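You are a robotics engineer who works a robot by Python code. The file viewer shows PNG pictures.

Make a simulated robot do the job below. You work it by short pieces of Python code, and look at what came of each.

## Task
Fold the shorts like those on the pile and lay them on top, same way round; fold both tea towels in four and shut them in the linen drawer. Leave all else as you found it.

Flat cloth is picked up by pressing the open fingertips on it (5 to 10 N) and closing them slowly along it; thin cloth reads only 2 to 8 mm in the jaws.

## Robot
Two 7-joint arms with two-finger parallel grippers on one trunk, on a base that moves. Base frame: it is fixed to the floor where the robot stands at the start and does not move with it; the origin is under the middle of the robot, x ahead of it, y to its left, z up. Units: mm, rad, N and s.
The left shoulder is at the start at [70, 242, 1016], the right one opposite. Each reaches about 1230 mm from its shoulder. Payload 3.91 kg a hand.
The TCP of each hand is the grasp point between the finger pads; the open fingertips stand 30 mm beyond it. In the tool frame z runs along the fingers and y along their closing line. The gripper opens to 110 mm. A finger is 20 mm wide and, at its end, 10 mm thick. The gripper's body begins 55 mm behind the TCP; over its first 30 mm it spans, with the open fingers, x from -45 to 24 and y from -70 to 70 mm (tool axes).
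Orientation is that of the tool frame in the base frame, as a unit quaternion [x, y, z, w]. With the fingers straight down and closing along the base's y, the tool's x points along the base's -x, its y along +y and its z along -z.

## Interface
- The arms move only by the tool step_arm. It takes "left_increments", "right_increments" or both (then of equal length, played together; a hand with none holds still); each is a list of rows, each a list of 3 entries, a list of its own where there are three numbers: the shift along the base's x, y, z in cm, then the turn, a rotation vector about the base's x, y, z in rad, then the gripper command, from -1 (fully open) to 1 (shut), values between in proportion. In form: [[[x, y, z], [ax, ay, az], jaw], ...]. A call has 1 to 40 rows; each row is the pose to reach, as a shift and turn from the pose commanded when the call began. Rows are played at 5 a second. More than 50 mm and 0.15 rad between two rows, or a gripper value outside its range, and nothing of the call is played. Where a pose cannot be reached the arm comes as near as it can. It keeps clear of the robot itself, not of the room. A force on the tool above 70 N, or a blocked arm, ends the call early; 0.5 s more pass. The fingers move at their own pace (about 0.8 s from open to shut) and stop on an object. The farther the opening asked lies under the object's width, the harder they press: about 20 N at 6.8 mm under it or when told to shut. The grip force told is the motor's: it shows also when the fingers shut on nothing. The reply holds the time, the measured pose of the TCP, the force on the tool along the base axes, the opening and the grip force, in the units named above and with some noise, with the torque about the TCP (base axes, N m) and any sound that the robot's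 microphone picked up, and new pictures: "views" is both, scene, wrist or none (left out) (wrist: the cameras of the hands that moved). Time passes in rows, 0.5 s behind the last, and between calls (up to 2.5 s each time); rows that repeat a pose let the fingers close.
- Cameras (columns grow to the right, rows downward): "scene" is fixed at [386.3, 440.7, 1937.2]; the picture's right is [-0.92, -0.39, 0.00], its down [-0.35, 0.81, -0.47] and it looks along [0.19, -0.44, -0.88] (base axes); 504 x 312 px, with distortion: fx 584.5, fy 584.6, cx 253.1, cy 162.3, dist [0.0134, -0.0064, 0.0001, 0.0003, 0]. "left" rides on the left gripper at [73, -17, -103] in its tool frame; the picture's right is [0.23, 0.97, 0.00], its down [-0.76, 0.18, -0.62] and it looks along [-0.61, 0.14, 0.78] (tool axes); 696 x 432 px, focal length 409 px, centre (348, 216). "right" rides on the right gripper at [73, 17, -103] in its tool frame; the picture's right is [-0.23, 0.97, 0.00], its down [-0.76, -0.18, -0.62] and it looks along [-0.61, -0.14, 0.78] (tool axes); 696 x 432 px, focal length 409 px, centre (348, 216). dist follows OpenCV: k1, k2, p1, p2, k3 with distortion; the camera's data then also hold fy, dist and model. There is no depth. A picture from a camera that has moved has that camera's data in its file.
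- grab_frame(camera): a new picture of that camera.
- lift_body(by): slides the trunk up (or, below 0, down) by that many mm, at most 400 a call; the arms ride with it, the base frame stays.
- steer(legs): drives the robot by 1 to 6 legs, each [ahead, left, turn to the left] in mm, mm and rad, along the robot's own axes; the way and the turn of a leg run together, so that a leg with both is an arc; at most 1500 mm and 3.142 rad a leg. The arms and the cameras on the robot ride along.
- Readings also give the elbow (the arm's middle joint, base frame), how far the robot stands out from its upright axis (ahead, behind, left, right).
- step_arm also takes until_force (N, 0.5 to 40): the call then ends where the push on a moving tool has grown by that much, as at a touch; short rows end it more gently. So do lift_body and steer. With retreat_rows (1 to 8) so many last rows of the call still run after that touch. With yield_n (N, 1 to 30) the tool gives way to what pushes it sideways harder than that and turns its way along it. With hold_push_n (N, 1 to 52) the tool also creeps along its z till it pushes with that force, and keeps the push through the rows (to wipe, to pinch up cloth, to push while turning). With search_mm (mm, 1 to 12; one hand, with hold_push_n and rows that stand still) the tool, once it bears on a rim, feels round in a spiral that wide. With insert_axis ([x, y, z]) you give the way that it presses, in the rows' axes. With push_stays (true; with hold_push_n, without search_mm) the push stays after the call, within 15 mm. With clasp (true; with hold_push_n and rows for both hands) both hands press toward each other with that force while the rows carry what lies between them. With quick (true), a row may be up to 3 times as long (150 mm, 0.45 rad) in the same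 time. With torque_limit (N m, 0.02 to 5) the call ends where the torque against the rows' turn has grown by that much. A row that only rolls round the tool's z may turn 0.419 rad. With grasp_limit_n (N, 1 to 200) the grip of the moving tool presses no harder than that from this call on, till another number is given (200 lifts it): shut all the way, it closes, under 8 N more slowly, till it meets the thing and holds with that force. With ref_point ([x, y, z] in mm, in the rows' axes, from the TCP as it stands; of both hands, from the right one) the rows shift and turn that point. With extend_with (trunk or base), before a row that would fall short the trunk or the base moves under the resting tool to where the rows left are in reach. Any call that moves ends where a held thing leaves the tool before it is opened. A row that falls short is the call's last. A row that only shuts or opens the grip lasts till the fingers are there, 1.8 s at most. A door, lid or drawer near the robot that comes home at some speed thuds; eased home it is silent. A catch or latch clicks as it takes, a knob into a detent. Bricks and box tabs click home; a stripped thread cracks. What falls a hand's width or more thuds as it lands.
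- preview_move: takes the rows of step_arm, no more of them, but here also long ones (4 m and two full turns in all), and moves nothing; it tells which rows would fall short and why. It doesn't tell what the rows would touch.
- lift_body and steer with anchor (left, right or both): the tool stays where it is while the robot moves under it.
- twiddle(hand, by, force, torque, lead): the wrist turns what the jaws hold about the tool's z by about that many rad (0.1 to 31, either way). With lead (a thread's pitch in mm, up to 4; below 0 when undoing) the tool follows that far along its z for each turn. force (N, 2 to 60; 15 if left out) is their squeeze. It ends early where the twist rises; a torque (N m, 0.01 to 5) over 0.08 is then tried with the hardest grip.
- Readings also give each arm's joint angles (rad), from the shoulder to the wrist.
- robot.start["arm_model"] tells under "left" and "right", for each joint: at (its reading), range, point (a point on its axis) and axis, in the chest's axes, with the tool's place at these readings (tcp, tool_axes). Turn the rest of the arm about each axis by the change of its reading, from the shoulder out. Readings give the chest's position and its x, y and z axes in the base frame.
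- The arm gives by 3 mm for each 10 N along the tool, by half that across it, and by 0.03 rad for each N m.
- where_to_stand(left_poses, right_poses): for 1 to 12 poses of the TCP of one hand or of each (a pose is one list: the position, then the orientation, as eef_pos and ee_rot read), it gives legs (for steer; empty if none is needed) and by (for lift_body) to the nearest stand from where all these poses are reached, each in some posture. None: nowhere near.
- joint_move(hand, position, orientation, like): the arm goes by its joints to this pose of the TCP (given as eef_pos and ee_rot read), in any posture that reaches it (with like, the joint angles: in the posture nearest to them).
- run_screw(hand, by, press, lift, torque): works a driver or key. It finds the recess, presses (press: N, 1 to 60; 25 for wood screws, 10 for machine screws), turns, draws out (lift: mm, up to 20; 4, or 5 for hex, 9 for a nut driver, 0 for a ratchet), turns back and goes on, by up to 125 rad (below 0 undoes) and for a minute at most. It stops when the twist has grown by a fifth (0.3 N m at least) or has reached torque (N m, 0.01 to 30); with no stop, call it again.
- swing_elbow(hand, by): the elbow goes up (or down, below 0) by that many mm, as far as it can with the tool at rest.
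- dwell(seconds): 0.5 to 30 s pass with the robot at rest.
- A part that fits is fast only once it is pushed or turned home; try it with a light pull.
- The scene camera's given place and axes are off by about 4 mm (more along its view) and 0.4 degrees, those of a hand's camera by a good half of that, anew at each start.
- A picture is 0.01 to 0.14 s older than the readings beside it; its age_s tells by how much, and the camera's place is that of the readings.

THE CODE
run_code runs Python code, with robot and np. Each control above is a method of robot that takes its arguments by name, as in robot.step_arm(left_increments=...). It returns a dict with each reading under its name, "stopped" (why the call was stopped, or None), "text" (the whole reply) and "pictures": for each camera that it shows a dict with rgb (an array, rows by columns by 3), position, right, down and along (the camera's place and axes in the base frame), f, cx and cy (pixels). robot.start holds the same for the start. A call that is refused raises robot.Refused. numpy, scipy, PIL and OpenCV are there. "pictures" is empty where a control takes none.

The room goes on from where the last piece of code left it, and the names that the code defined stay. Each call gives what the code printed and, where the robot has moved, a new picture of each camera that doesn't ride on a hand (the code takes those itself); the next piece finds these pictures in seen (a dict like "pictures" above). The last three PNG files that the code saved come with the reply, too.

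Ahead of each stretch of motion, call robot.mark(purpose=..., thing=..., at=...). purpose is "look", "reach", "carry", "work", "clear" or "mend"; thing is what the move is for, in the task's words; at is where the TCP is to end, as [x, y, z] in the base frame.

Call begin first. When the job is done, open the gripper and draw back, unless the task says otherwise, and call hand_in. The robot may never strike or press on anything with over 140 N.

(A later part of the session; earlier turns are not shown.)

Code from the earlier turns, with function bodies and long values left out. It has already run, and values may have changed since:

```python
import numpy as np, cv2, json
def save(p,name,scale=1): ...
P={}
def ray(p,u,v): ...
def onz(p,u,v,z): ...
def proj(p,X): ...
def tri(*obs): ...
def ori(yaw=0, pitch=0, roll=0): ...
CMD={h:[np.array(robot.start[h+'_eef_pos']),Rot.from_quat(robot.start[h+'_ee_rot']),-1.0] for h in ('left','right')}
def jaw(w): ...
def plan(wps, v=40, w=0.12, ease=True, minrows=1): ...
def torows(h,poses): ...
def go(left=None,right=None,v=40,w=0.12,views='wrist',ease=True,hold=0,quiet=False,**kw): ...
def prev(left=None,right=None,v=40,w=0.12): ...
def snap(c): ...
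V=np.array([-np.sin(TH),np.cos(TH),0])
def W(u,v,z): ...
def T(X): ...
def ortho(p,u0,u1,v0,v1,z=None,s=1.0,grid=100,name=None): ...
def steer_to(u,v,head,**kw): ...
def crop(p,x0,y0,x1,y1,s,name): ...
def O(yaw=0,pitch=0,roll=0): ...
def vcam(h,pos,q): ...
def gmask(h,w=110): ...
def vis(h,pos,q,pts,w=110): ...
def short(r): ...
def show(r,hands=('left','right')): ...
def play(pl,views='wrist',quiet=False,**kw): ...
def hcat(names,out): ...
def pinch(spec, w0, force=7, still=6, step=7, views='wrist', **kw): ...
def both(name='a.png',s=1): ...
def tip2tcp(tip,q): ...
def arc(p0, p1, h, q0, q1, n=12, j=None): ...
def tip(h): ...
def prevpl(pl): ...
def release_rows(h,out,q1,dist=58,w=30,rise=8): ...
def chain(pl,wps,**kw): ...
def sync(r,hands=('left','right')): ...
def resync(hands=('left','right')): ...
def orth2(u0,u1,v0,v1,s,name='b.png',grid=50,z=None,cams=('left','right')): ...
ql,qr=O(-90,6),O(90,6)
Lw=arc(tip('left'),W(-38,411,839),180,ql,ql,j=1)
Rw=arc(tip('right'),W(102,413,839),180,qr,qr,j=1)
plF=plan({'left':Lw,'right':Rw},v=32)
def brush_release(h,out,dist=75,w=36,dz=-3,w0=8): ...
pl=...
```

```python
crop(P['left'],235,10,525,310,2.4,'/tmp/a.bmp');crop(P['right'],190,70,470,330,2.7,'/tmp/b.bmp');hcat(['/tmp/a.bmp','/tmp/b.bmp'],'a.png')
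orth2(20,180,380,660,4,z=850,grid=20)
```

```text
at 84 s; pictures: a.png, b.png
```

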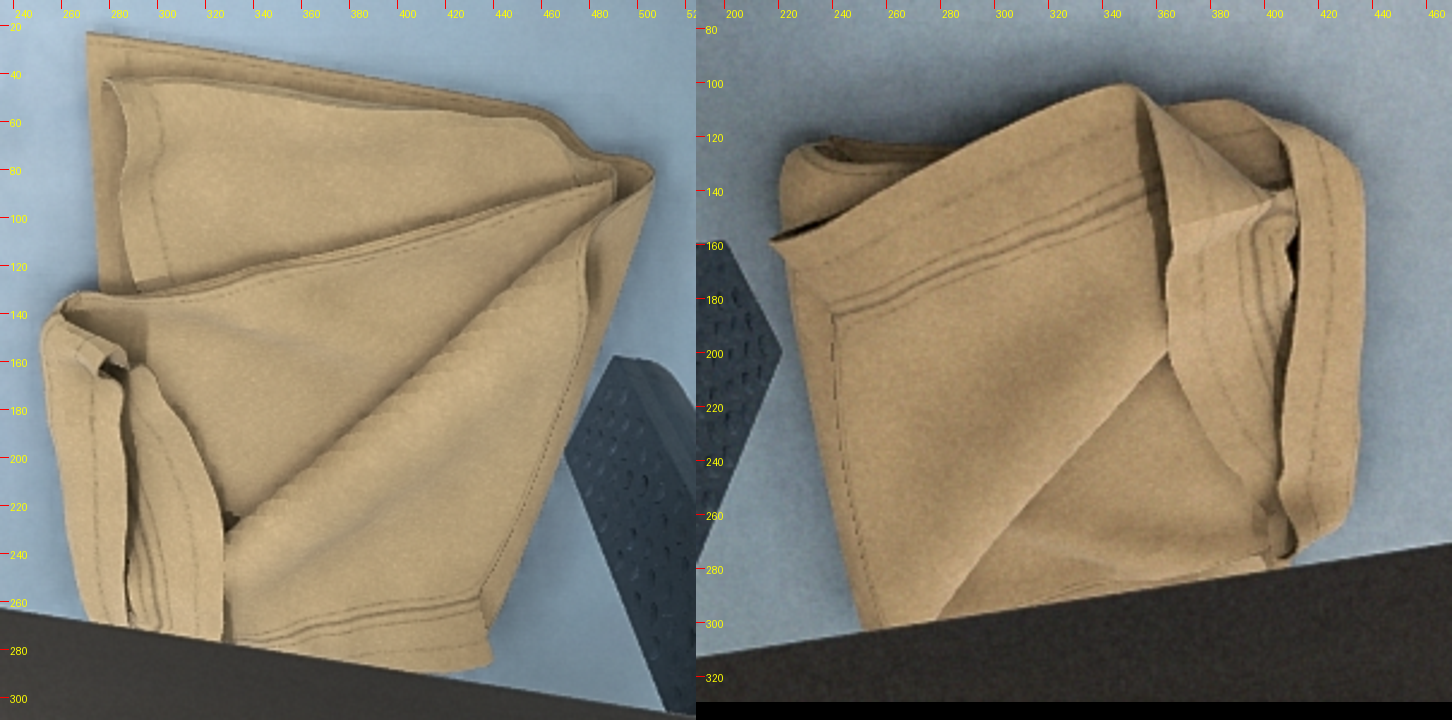

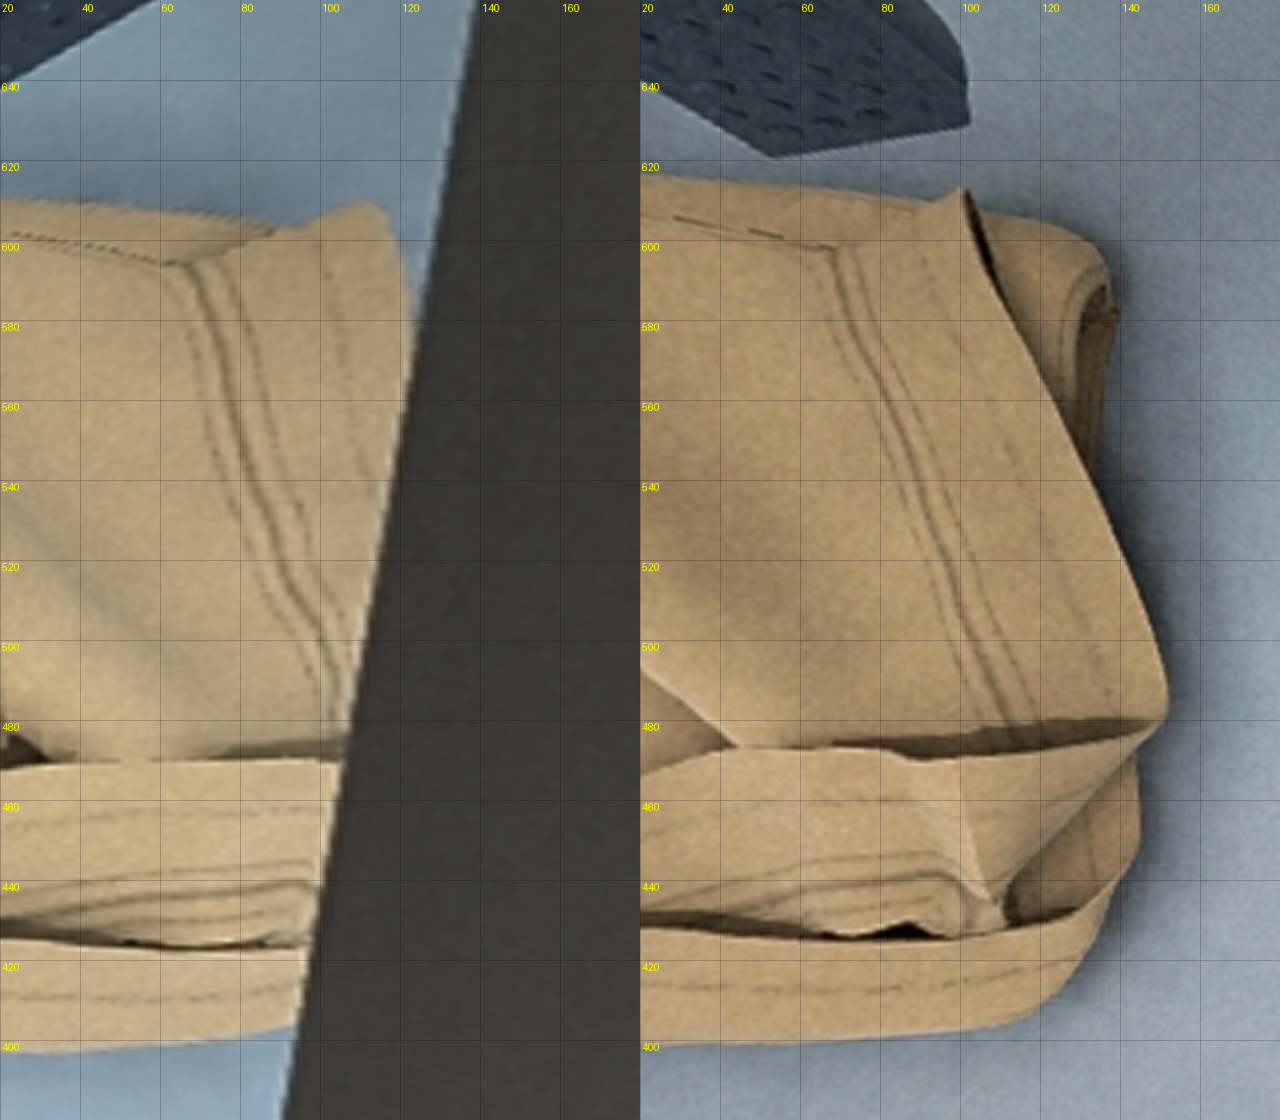

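```python
robot.mark(purpose='mend',thing='shorts',at=W(-10,345,863).tolist())
q0=O(0); qs=O(19,0,42)
def tcpW(u,v,z,q): return tip2tcp(W(u,v,z),q)
Rp=CMD['right'][0].copy(); Rq=CMD['right'][1]
pl=plan({'left':[(tcpW(-12,482,890,q0),q0,jaw(44)),(tcpW(-12,481,841,q0),q0,None)],'right':[(W(240,560,1020),O(35,0,25),jaw(50)),(W(235,580,1000),O(28,0,32),jaw(40))]},v=38)
pl=chain(pl,{'left':[(tcpW(-12,415,840,q0),q0,None),(tcpW(-12,390,834,q0),q0,None),(tcpW(-12,335,832,q0),q0,None)],'right':[(W(230,590,980),O(24,0,36),None),(W(226,594,970),O(22,0,38),None),(W(215,600,950),qs,jaw(34))]},v=16,ease=False)
pl=chain(pl,{'left':[(tcpW(-25,325,870,q0),q0,None),(W(-170,450,1050),O(-75),-1)],'right':[(W(205,600,938),qs,None),(tcpW(150,597,880,qs),qs,None)]},v=40)
print(len(pl['left']))
if prevpl(pl):
    r=play(pl); both(); orth2(-200,250,280,720,1.5,z=845)
```

```text
42
every row is in reach
t 94.0 stopped: None []
  left T [-171.4  450.5 1049.8] F [-0.2, 0.1, 0.1] w 107.8 gf 0.0 elbT [-635.9  354.9 1412. ] q [1.874, 0.869, -2.089, 2.377, 1.497, -1.234, 0.157]
  right T [167.9 602.9 902.8] F [-0.1, 0.8, 0.0] w 33.7 gf 0.0 elbT [ 652.5  313.4 1168. ] q [1.126, 0.929, -1.501, 1.822, 1.939, -1.025, 0.312]
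at 94 s; pictures: scene, a.png, b.png
```

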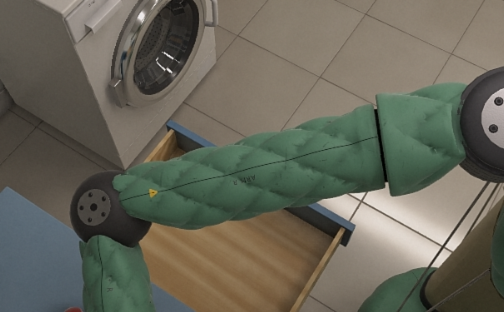

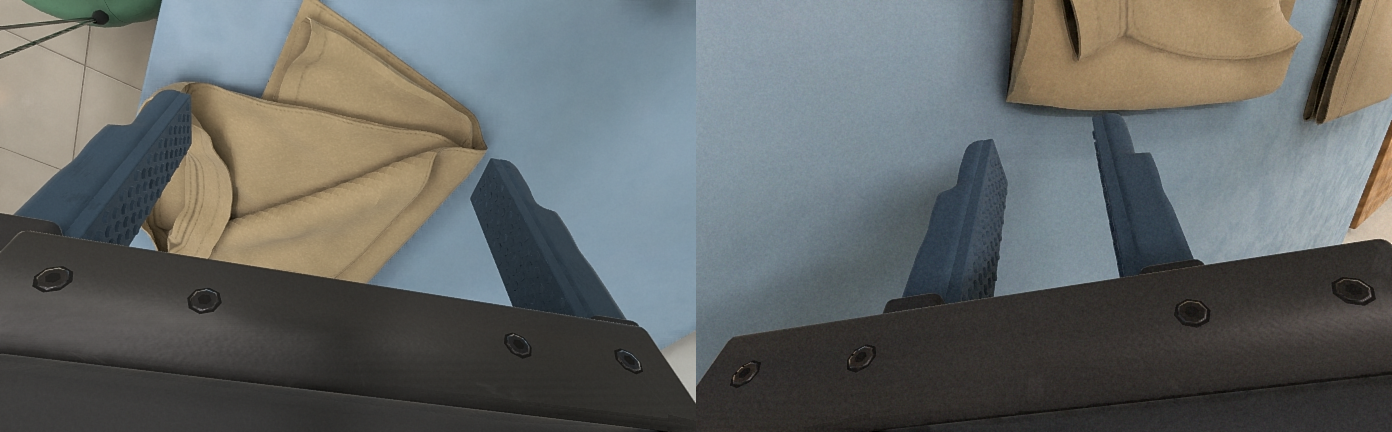

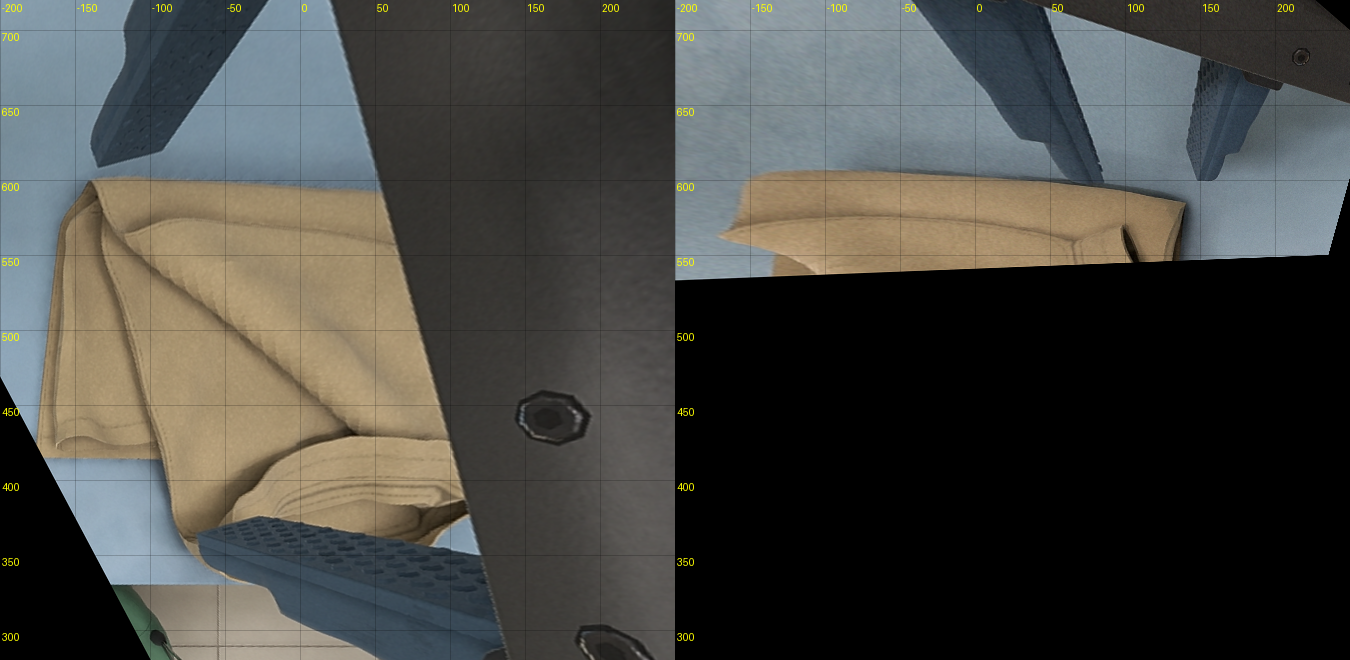

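```python
Ra=P['right']
robot.mark(purpose='mend',thing='shorts',at=tcpW(150,552,868,qs).tolist())
r=go(right=[(tcpW(152,553,868,qs),qs,None)],v=25,hold=1)
Rb=P['right']
crop(Ra,280,0,480,130,3.5,'/tmp/a.bmp');crop(Rb,250,0,470,200,3.5,'/tmp/b.bmp');hcat(['/tmp/a.bmp','/tmp/b.bmp'],'a.png')
save(Rb,'b.png',1.5)
```

```text
t 95.7 stopped: None []
  right T [171.2 559.3 890.4] F [-0.4, 0.7, -0.2] w 33.7 gf 0.1 elbT [ 669.4  292.  1168. ] q [1.105, 0.977, -1.531, 1.911, 1.902, -0.974, 0.339]
at 96 s; pictures: scene, a.png, b.png
```

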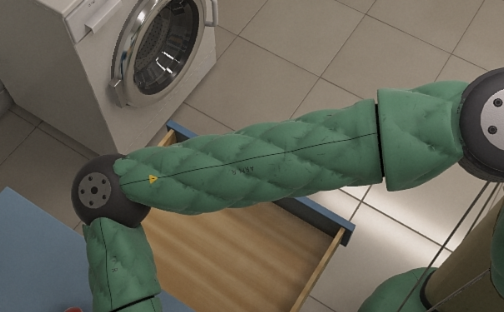

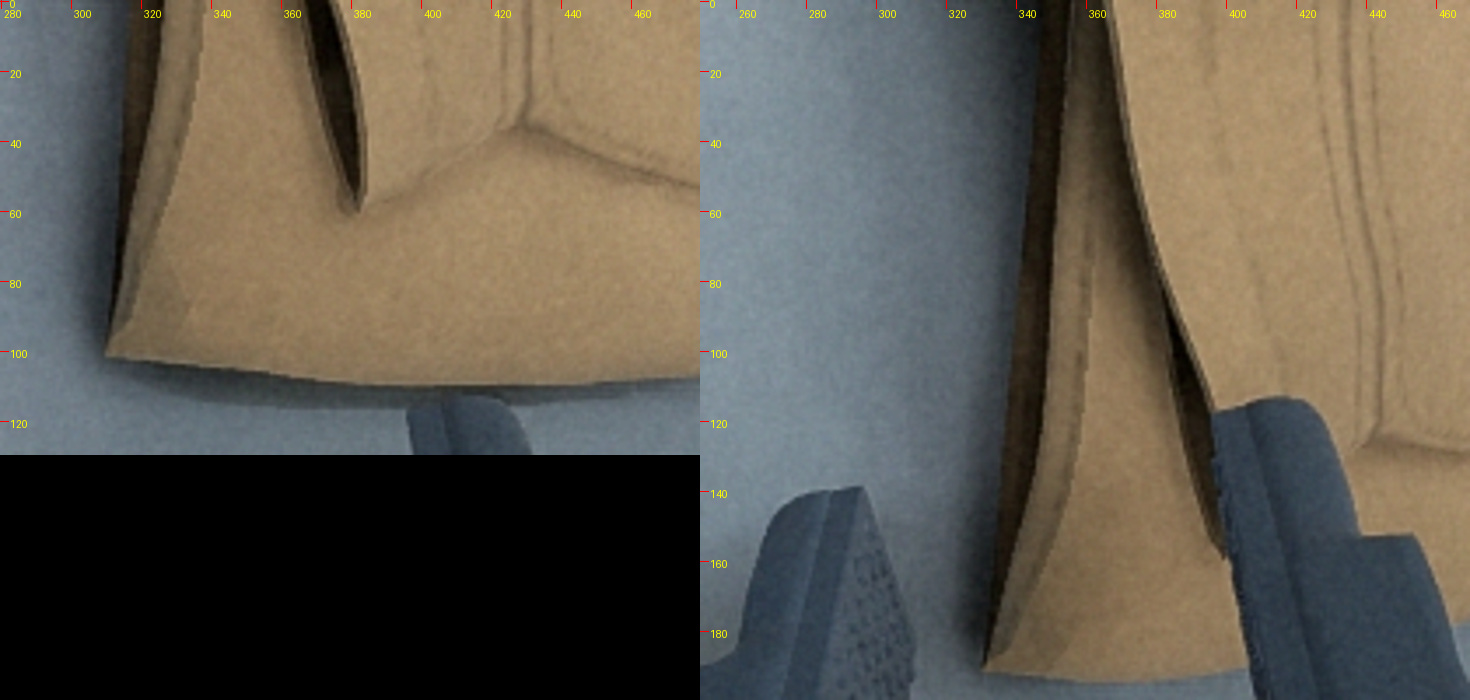

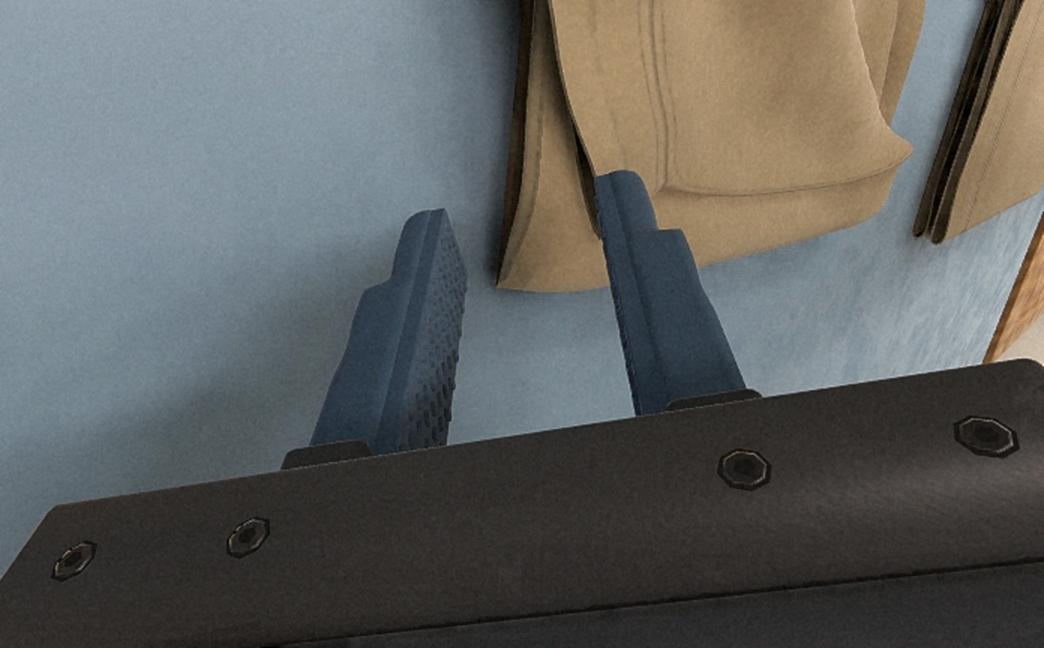

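```python
for nm,a,b in [('corner',(381,60),(399.5,159)),('seam',(430,35.5),(443,124.5)),('fold end',(310,101),(330.5,190)),('lens start',(365,-8),(382,80))]:
    X,e=tri((Ra,*a),(Rb,*b)); print(nm,T(X),np.round(e,1))
for z in (842,846,850): print(z,[T(onz(Rb,*uv,z)) for uv in [(386,120),(380,76),(372,40),(366,2)]],'center fold',T(onz(Rb,350,80,z-8)))
```

```text
corner [106.  569.4 852.3] [0.1 0.1]
seam [ 64.3 560.  844.8] [0.1 0.1]
fold end [125.3 589.6 824.1] [0.1 0.1]
lens start [ 77.1 540.2 809. ] [0.2 0.2]
842 [array([106.1, 552.7, 842. ]), array([111.6, 532.3, 842. ]), array([117.5, 517.4, 842. ]), array([121.8, 503.3, 842. ])] center fold [122.4 534.2 834. ]
846 [array([110.2, 551.4, 846. ]), array([115.6, 531.6, 846. ]), array([121.4, 517.2, 846. ]), array([125.5, 503.5, 846. ])] center fold [125.9 533.5 838. ]
850 [array([114.4, 550.1, 850. ]), array([119.6, 530.9, 850. ]), array([125.2, 516.9, 850. ]), array([129.2, 503.7, 850. ])] center fold [129.4 532.8 842. ]
at 96 s; pictures: none, as the robot has not moved
```

```python
def low_tcp(Pw,q,w):
    up=q.apply([0,1,0]); up=up if up[2]>0 else -up
    return tip2tcp(np.array(Pw)+up*w/2,q)
e=np.array([np.cos(np.radians(19)),np.sin(np.radians(19))]); c=np.array([112,549])
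robot.mark(purpose='mend',thing='shorts',at=low_tcp(W(*(c-20*e),843),qs,4).tolist())
pl=plan({'right':[(low_tcp(W(*(c+26*e),844),qs,34),qs,None),(low_tcp(W(*(c+8*e),842.5),qs,34),qs,None),(low_tcp(W(*(c-20*e),843),qs,34),qs,None)]},v=11,ease=False)
r=play(pl); save(P['right'],'a.png',1.5)
```

```text
t 97.5 stopped: None []
  right T [ 99.8 544.5 876.6] F [0.3, 0.7, 0.2] w 34.0 gf 0.7 elbT [ 635.   326.7 1148. ] q [1.103, 0.88, -1.564, 1.932, 1.808, -0.909, 0.469]
at 98 s; pictures: scene, a.png
```

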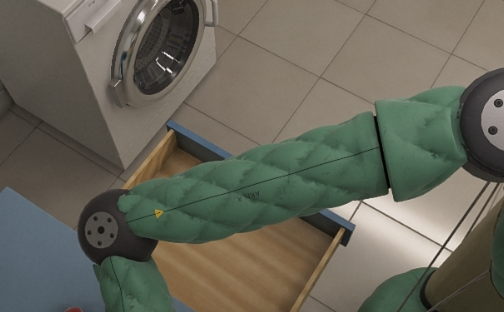

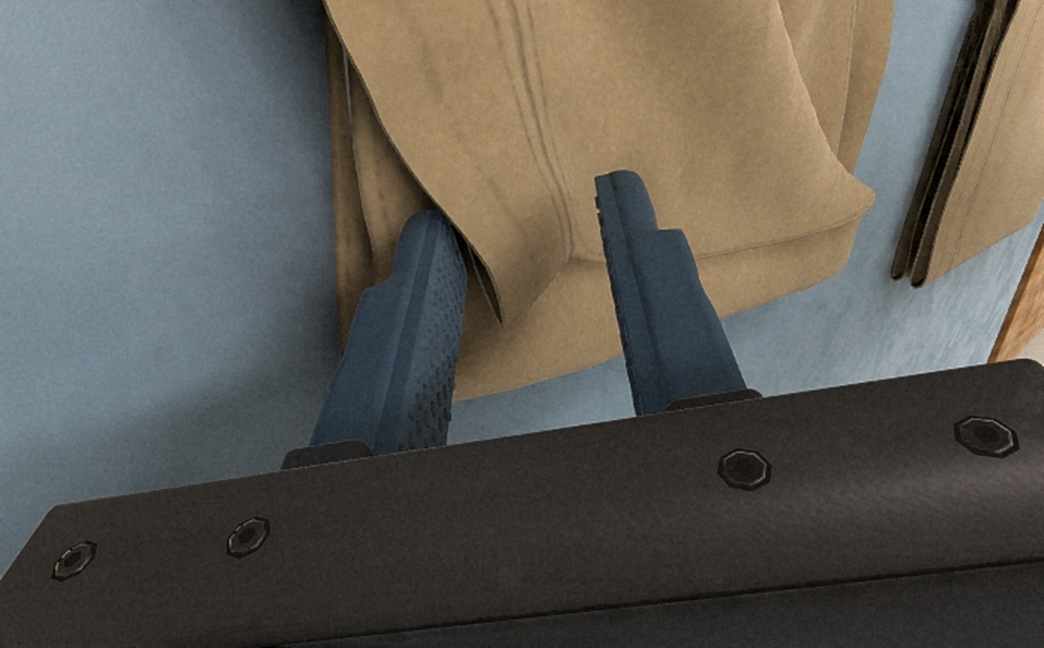

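```python
Rc=P['right']
print('seam',T(onz(Rc,380,172,845)),'corner',[T(onz(Rc,335,215,z)) for z in (848,852,858)],'fold',T(onz(Rc,236,120,834)),T(onz(Rc,228,200,828)))
crop(Rc,210,60,430,280,5,'a.png')
q=CMD['right'][1];p=CMD['right'][0]
print(proj(Rc,[p+q.apply([x,-17,z]) for x,z in ((10,30),(-10,30),(10,15),(-10,15),(10,0))]))
```

```text
seam [ 54. 555. 845.] corner [array([ 81.7, 566.6, 848. ]), array([ 84.9, 564.1, 852. ]), array([ 89.8, 560.4, 858. ])] fold [114.  526.4 834. ] [117.6 557.2 828. ]
[[294.9 136.8]
 [310.8 182.2]
 [290.2 158.3]
 [307.7 205.5]
 [284.5 183.8]]
at 98 s; pictures: a.png
```

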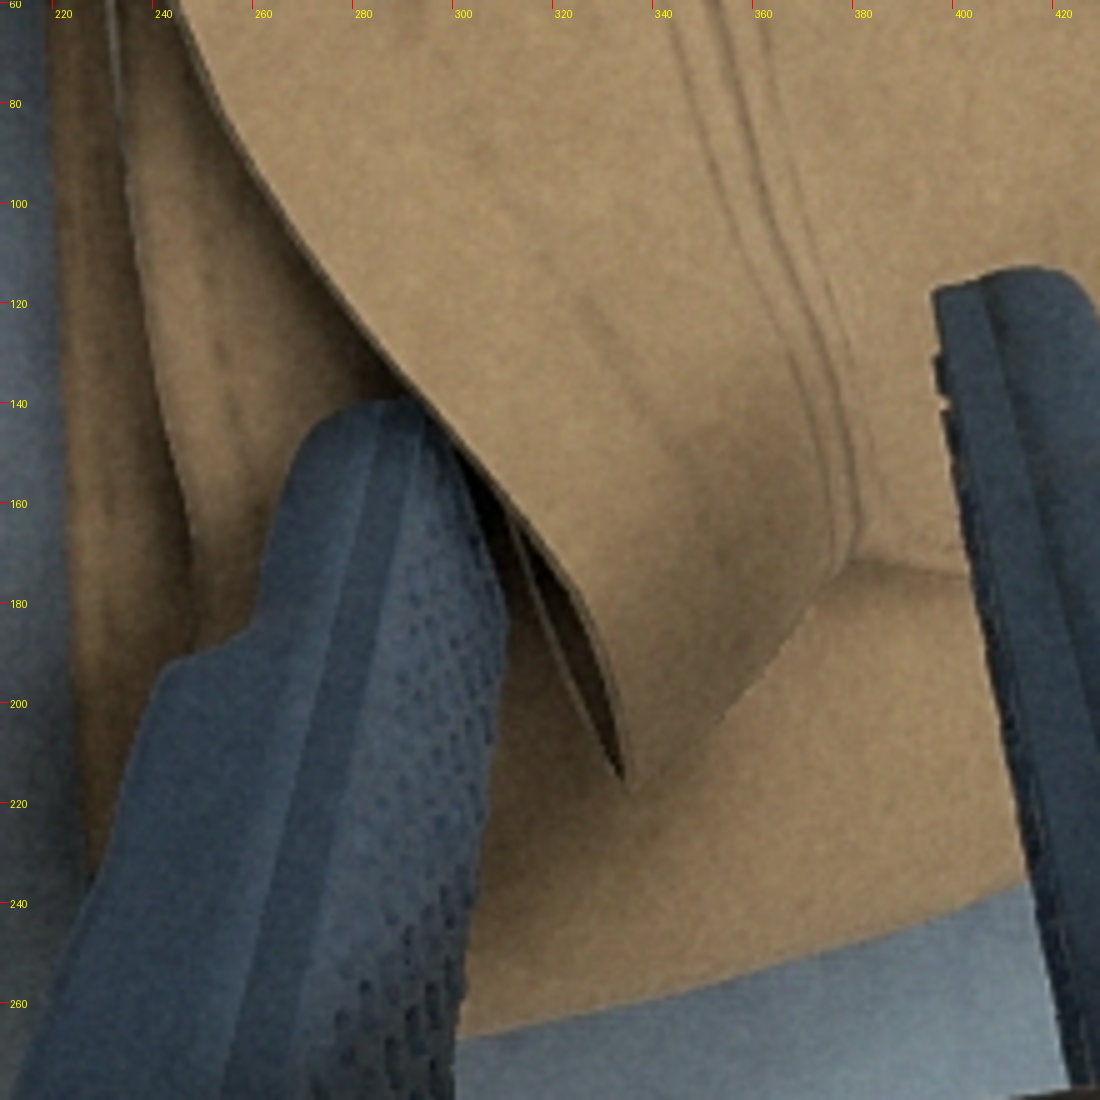

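```python
Pl=W(79,545,843.5)
pl={'right':[(low_tcp(W(86,544,843.5),qs,34),qs,jaw(34)),(low_tcp(Pl,qs,34),qs,jaw(34))]+[(low_tcp(Pl,qs,max(w,4)),qs,jaw(w)) for w in (27,20,13,0,0,0,0)]}
r=play(pl); crop(P['right'],210,30,490,280,4,'a.png')
```

```text
t 99.7 stopped: None []
  right T [ 96.4 550.5 867.2] F [-0.3, 0.1, 0.7] w 10.5 gf 19.4 elbT [ 628.5  329.6 1141. ] q [1.087, 0.866, -1.557, 1.906, 1.812, -0.908, 0.45]
   left_mean force : [-0.11, -0.07, 0.34]
   right_mean force : [-0.17, 0.16, 0.72]
at 100 s; pictures: scene, a.png
```

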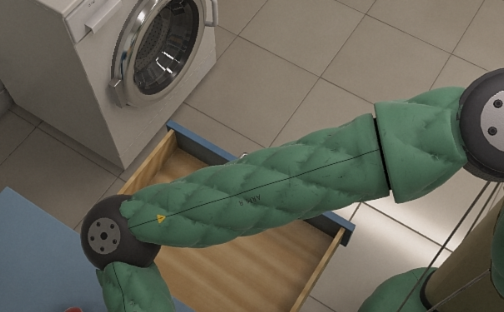

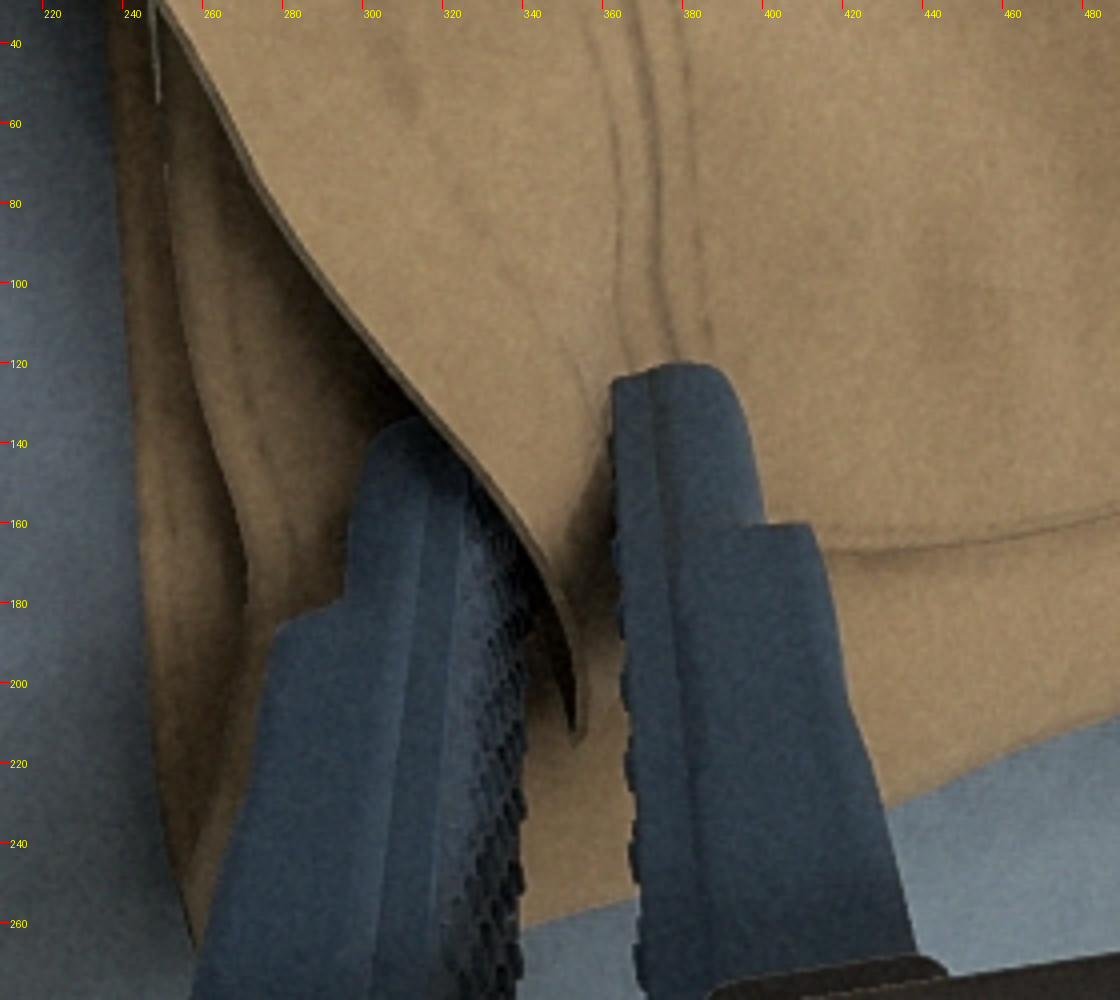

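```python
qe=O(88,0,-35)
Rw=arc(tip('right'),W(-40,335,858),95,qs,qe,j=1)
plF=plan({'right':Rw},v=26)
print(len(plF['right'])); prevpl(plF)
robot.mark(purpose='mend',thing='shorts',at=Rw[-1][0].tolist())
r=play({'right':plF['right'][:7]}); snap('left'); both()
```

```text
18
every row is in reach
t 101.7 stopped: None []
  right T [ 44.5 470.2 967.4] F [-0.1, 0.0, -0.1] w 9.9 gf 18.0 elbT [ 597.   389.1 1212. ] q [1.319, 0.784, -1.662, 2.243, 1.326, -1.15, 0.686]
at 102 s; pictures: scene, a.png
```

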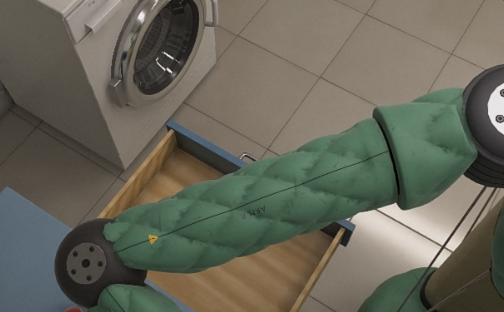

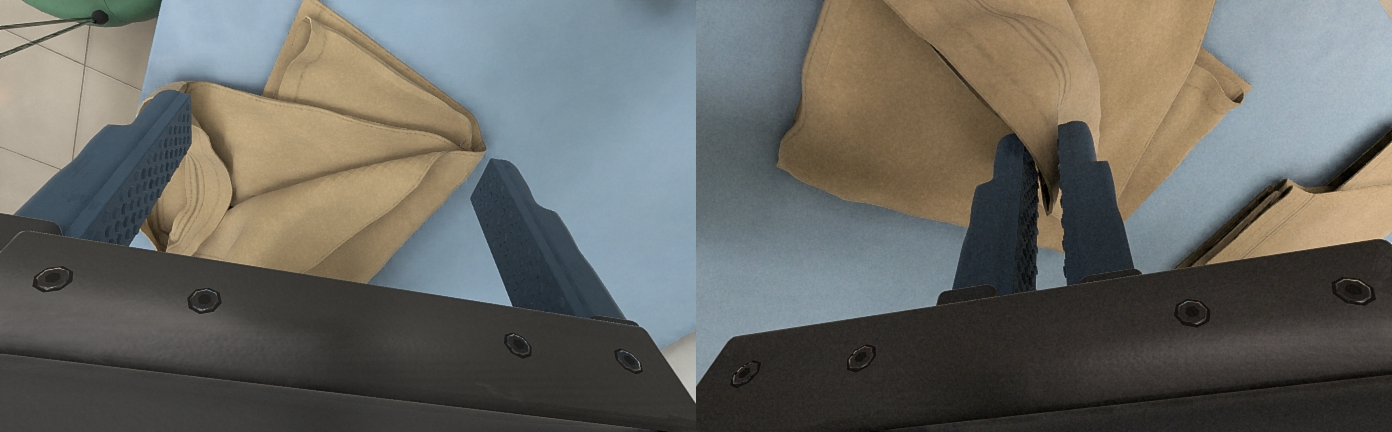

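```python
r=play({'right':plF['right'][7:]}); snap('left'); both()
```

```text
t 105.0 stopped: None []
  right T [-41.  317.9 882.4] F [-0.1, 0.8, 0.1] w 4.4 gf 7.1 elbT [ 325.5  511.2 1179. ] q [1.347, 0.215, -2.159, 2.402, 0.515, -1.784, 0.806]
at 106 s; pictures: scene, a.png
```

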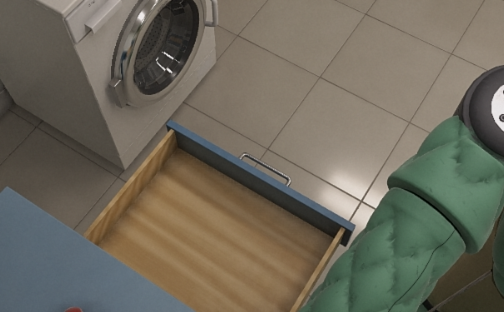

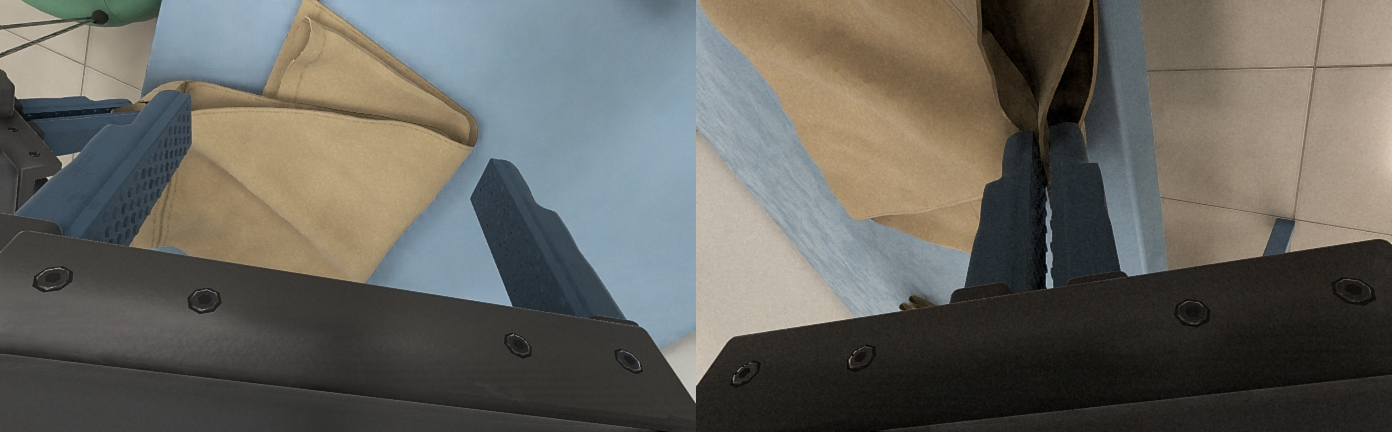

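```python
robot.mark(purpose='clear',thing='shorts',at=W(210,450,1080).tolist())
p,q,j=CMD['right']; ax=q.apply([0,0,1])
pl={'right':[(p,q,jaw(16)),(p-V*4,q,jaw(28)),(p-V*14+[0,0,4],q,jaw(30)),(p-V*26+[0,0,14],q,jaw(30))],'left':[tuple(CMD['left'])]*4}
pl=chain(pl,{'right':[(W(10,320,960),O(90,0,-20),jaw(70)),(W(210,450,1080),O(100),-1)],'left':[(W(-180,450,1065),O(-85),-1),(W(-190,450,1080),O(-100),-1)]},v=42)
if prevpl(pl):
    r=play(pl); both(); orth2(-220,220,260,680,1.6,z=840)
```

```text
right hand would fall short: row 8, 9, 10, 11, 12, 13 (row 8: joint 4 at its end (1 is at the shoulder); short by 39.0 mm and 0.07 rad; another posture of the arm reaches the last pose; with extend_with the robot looks for a place from which the rows are in reach)
at 106 s; pictures: scene
```

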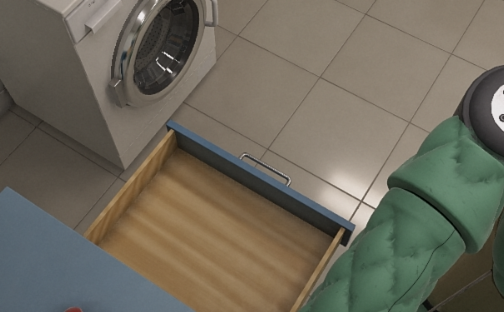

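```python
pl={'right':[(p,q,jaw(16)),(p-V*4,q,jaw(28)),(p-V*14+[0,0,4],q,jaw(30)),(p-V*20+[0,0,16],O(88,0,-30),jaw(30))],'left':[tuple(CMD['left'])]*4}
pl=chain(pl,{'right':[(W(-10,350,950),O(90,0,-3),jaw(70)),(W(210,460,1075),O(100),-1)],'left':[(W(-180,450,1065),O(-85),-1),(W(-190,460,1075),O(-100),-1)]},v=42)
if prevpl(pl):
    r=play(pl); both(); orth2(-220,220,260,680,1.6,z=840)
```

```text
every row is in reach
t 117.2 stopped: None []
  right T [ 209.8  459.4 1074.7] F [-0.1, -0.3, -0.2] w 108.5 gf 0.0 elbT [ 681.8  308.3 1354. ] q [1.719, 1.014, -1.855, 2.374, 1.504, -1.407, -0.391]
  left T [-190.1  460.3 1074.6] F [-0.2, 0.1, 0.1] w 107.8 gf 0.1 elbT [-651.6  334.  1424. ] q [1.922, 0.913, -2.084, 2.367, 1.553, -1.26, -0.344]
at 117 s; pictures: scene, a.png, b.png
```

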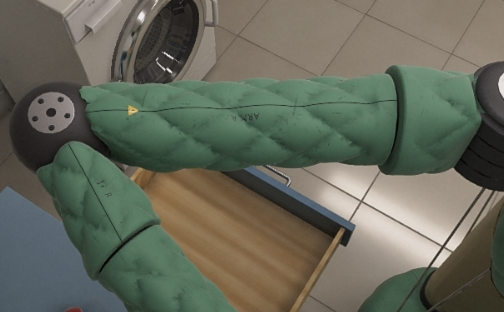

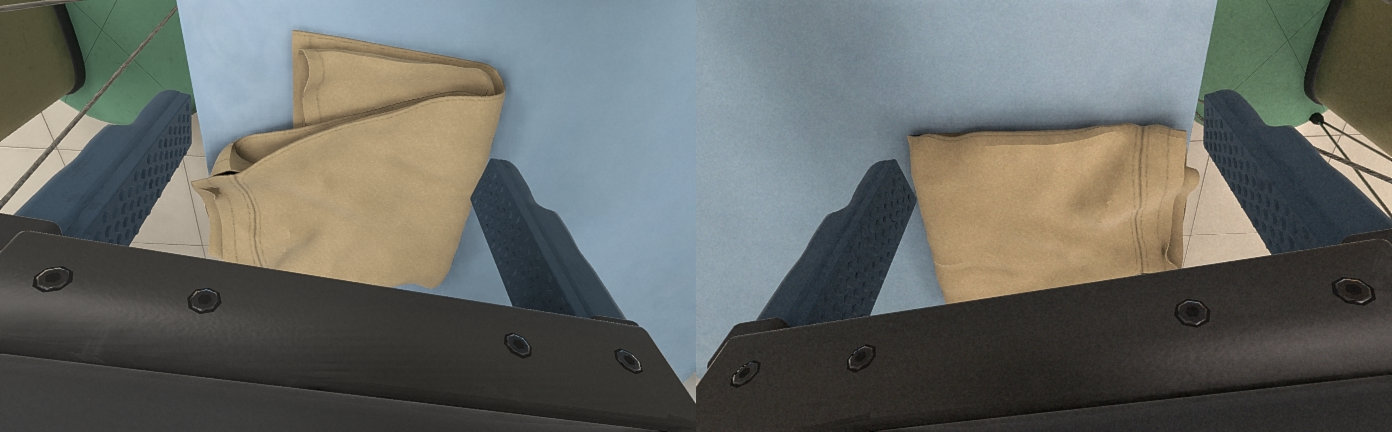

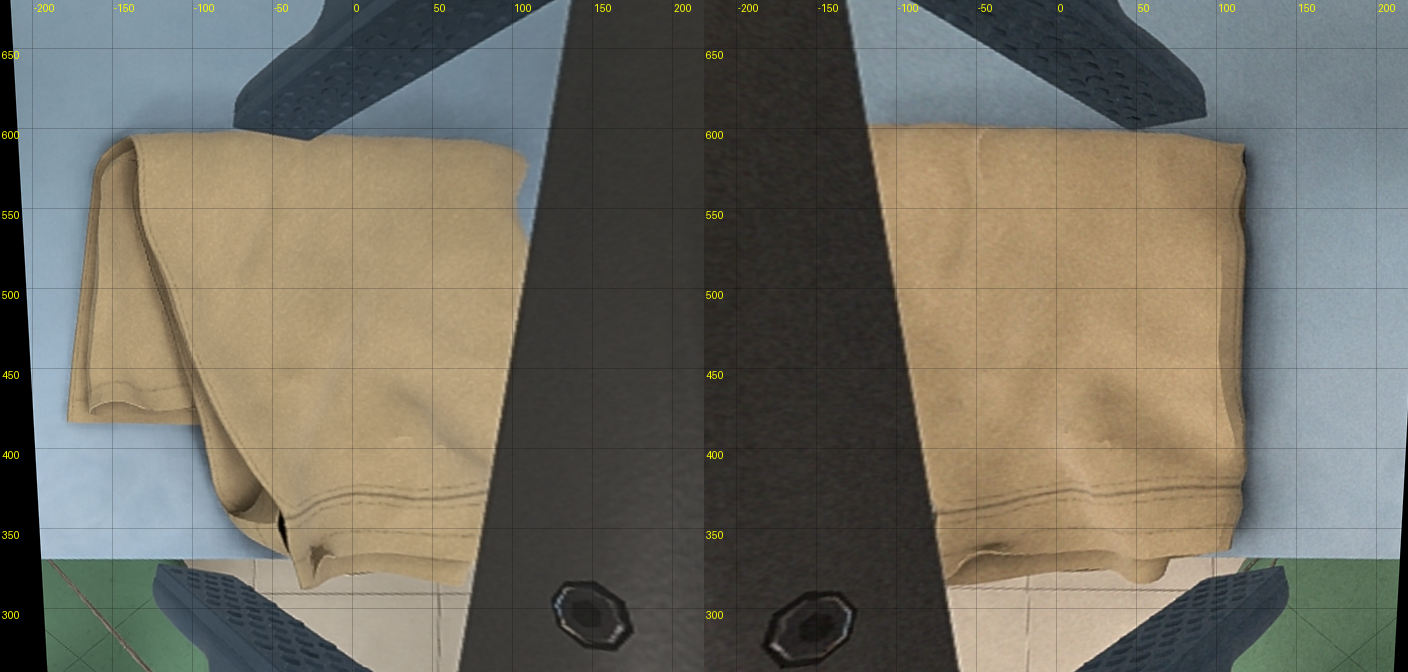

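```python
def pair(c,ang,half,rollL=0):
    # c: table coords of the middle between the fingertips; ang: turn of the pair (deg)
    a=np.radians(ang); d=np.array([np.cos(a),np.sin(a),0])
    ql=O(-90+ang,0,rollL); qr=O(90+ang,0,-rollL)
    return (tcpW(*(np.array(c)-d*half),ql),ql,None),(tcpW(*(np.array(c)+d*half),qr),qr,None)
for sh in (150,220,300):
    seq=[pair((-12,570,900),0,100),pair((-12,545,832),0,100),pair((-12,500,1100),0,100),pair((-150+sh/2,520,1100),45,100),pair((-295+sh,533,1090),90,100),pair((-420+sh,533,960),90,100),pair((-521+sh,533,862),90,100)]
    print(sh); prev(left=[s[0] for s in seq],right=[s[1] for s in seq])
print(T(O(-90,0,4.5).apply([0,32,0])),T(O(90,0,-4.5).apply([0,-32,0])))
```

```text
150
every row is in reach
220
every row is in reach
300
every row is in reach
[-0.  31.9  2.5] [-0.  31.9  2.5]
at 117 s; pictures: scene
```

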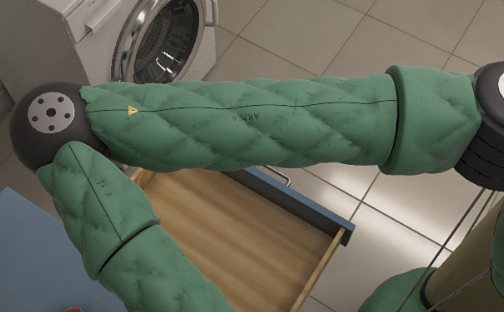

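```python
for sh in (0,80):
    seq=[pair((-12,570,900),0,100),pair((-12,545,832),0,100),pair((-12,500,1100),0,100),pair((-150+sh/2,520,1100),45,100),pair((-295+sh,533,1090),90,100),pair((-420+sh,533,960),90,100),pair((-521+sh,533,862),90,100),pair((-560+sh,533,862),90,100)]
    print(sh); prev(left=[s[0] for s in seq],right=[s[1] for s in seq])
```

```text
0
right hand would fall short: row 35, 36, 37 (row 35: the arm would meet the robot's body; short by 37.0 mm and 0.0 rad; no clear posture reaches the last pose from here; it does with the base 0.0 mm ahead and 100.0 to the left and the trunk moved by -150.0; with extend_with the robot looks for a place from which the rows are in reach)
80
right hand would fall short: row 37 (row 37: the arm would meet the robot's body; short by 23.0 mm and 0.0 rad; the last pose is in reach with the trunk moved by -200.0 mm; with extend_with the robot looks for a place from which the rows are in reach)
at 117 s; pictures: scene
```

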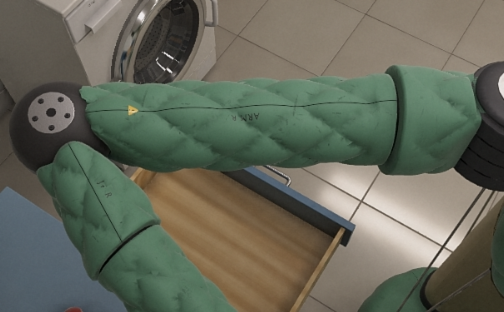

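```python
ql,qr=O(-90,0,-4.5),O(90,0,4.5)
robot.mark(purpose='reach',thing='shorts',at=W(-110,545,862).tolist())
r=go(left=[(tcpW(-110,572,900,ql),ql,jaw(66)),(tcpW(-110,572,848,ql),ql,None)],right=[(tcpW(86,568,900,qr),qr,jaw(66)),(tcpW(86,568,848,qr),qr,None)],v=38)
both('b.png')
if not r['stopped'] and not short(r):
    r=pinch({'left':-V*0.85,'right':-V*0.85},66,force=7,still=7); both()
```

```text
t 120.3 stopped: None []
  left T [-110.6  575.3  877.6] F [-0.1, 0.2, 0.3] w 65.6 gf 0.0 elbT [-526.3  455.8 1323. ] q [1.627, 0.607, -2.131, 1.943, 1.489, -1.082, -0.25]
  right T [ 85.7 569.1 877.8] F [-0.1, -0.2, -0.2] w 66.3 gf 0.0 elbT [ 534.6  445.4 1255. ] q [1.463, 0.637, -1.925, 1.948, 1.393, -1.236, -0.222]
t 124.1 stopped: None []
  left T [-110.6  548.5  860.2] F [1.1, 2.5, 6.7] w 11.6 gf 19.4 elbT [-531.7  451.9 1308. ] q [1.595, 0.618, -2.14, 1.983, 1.431, -1.068, -0.199]
  right T [ 86.  543.7 860.4] F [0.2, 2.3, 7.9] w 12.6 gf 19.8 elbT [ 539.5  440.2 1241. ] q [1.431, 0.648, -1.932, 1.984, 1.344, -1.22, -0.183]
   left_mean force : [1.0, 2.77, 7.35]
   right_mean force : [0.29, 2.46, 8.88]
at 124 s; pictures: scene, b.png, a.png
```

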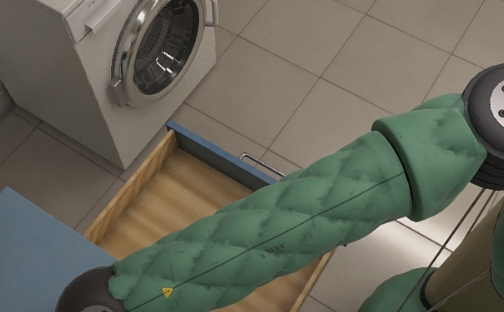

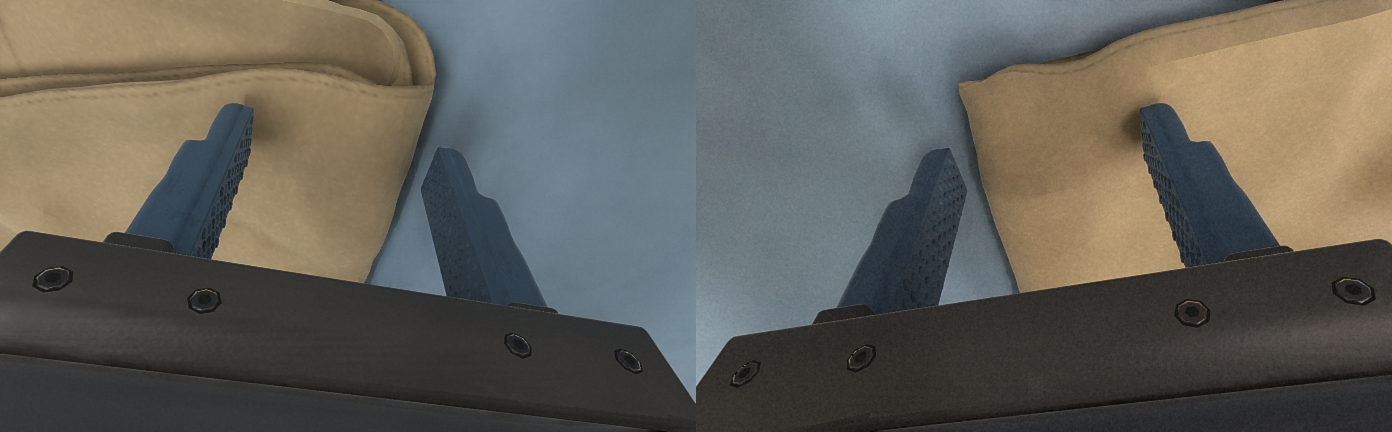

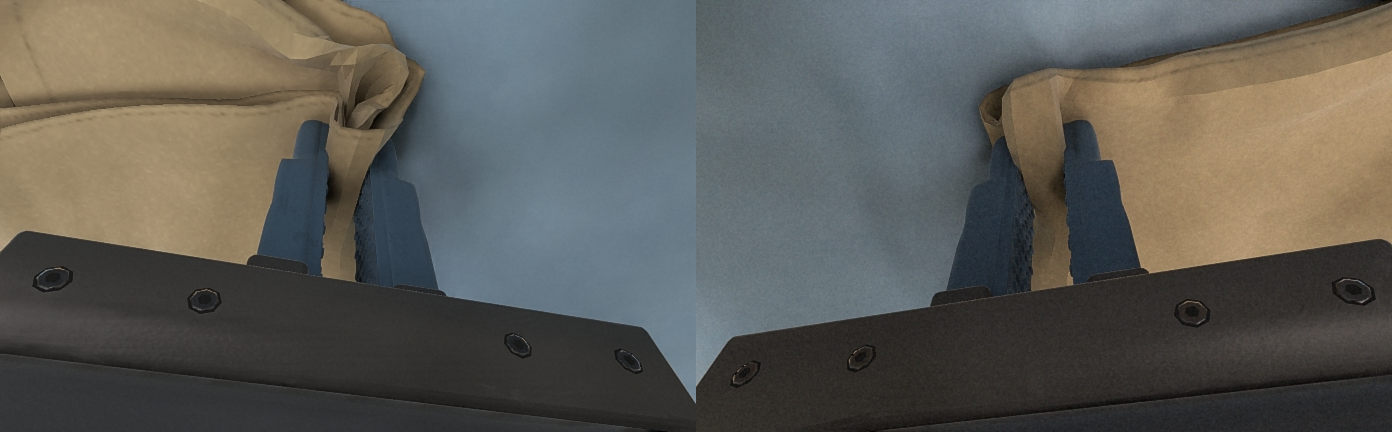

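```python
robot.mark(purpose='carry',thing='shorts',at=W(-520,433,892).tolist())
a=pair((-12,535,900),0,96);b=pair((-12,490,1010),0,96);c=pair((-12,480,1090),0,96)
r=go(left=[a[0],b[0],c[0]],right=[a[1],b[1],c[1]],v=30,hold=2); both()
```

```text
t 127.7 stopped: None []
  left T [-108.4  479.9 1119.2] F [-0.1, 0.2, -1.1] w 10.5 gf 18.2 elbT [-581.6  393.6 1455. ] q [1.937, 0.737, -1.977, 2.3, 1.665, -1.286, -0.072]
  right T [  84.   480.  1119.6] F [-0.1, 0.0, -1.4] w 11.9 gf 17.7 elbT [ 576.3  415.  1379. ] q [1.735, 0.733, -1.751, 2.285, 1.613, -1.447, -0.033]
   left_mean force : [-0.15, 0.01, -1.08]
   right_mean force : [-0.05, -0.08, -1.31]
at 128 s; pictures: scene, a.png
```

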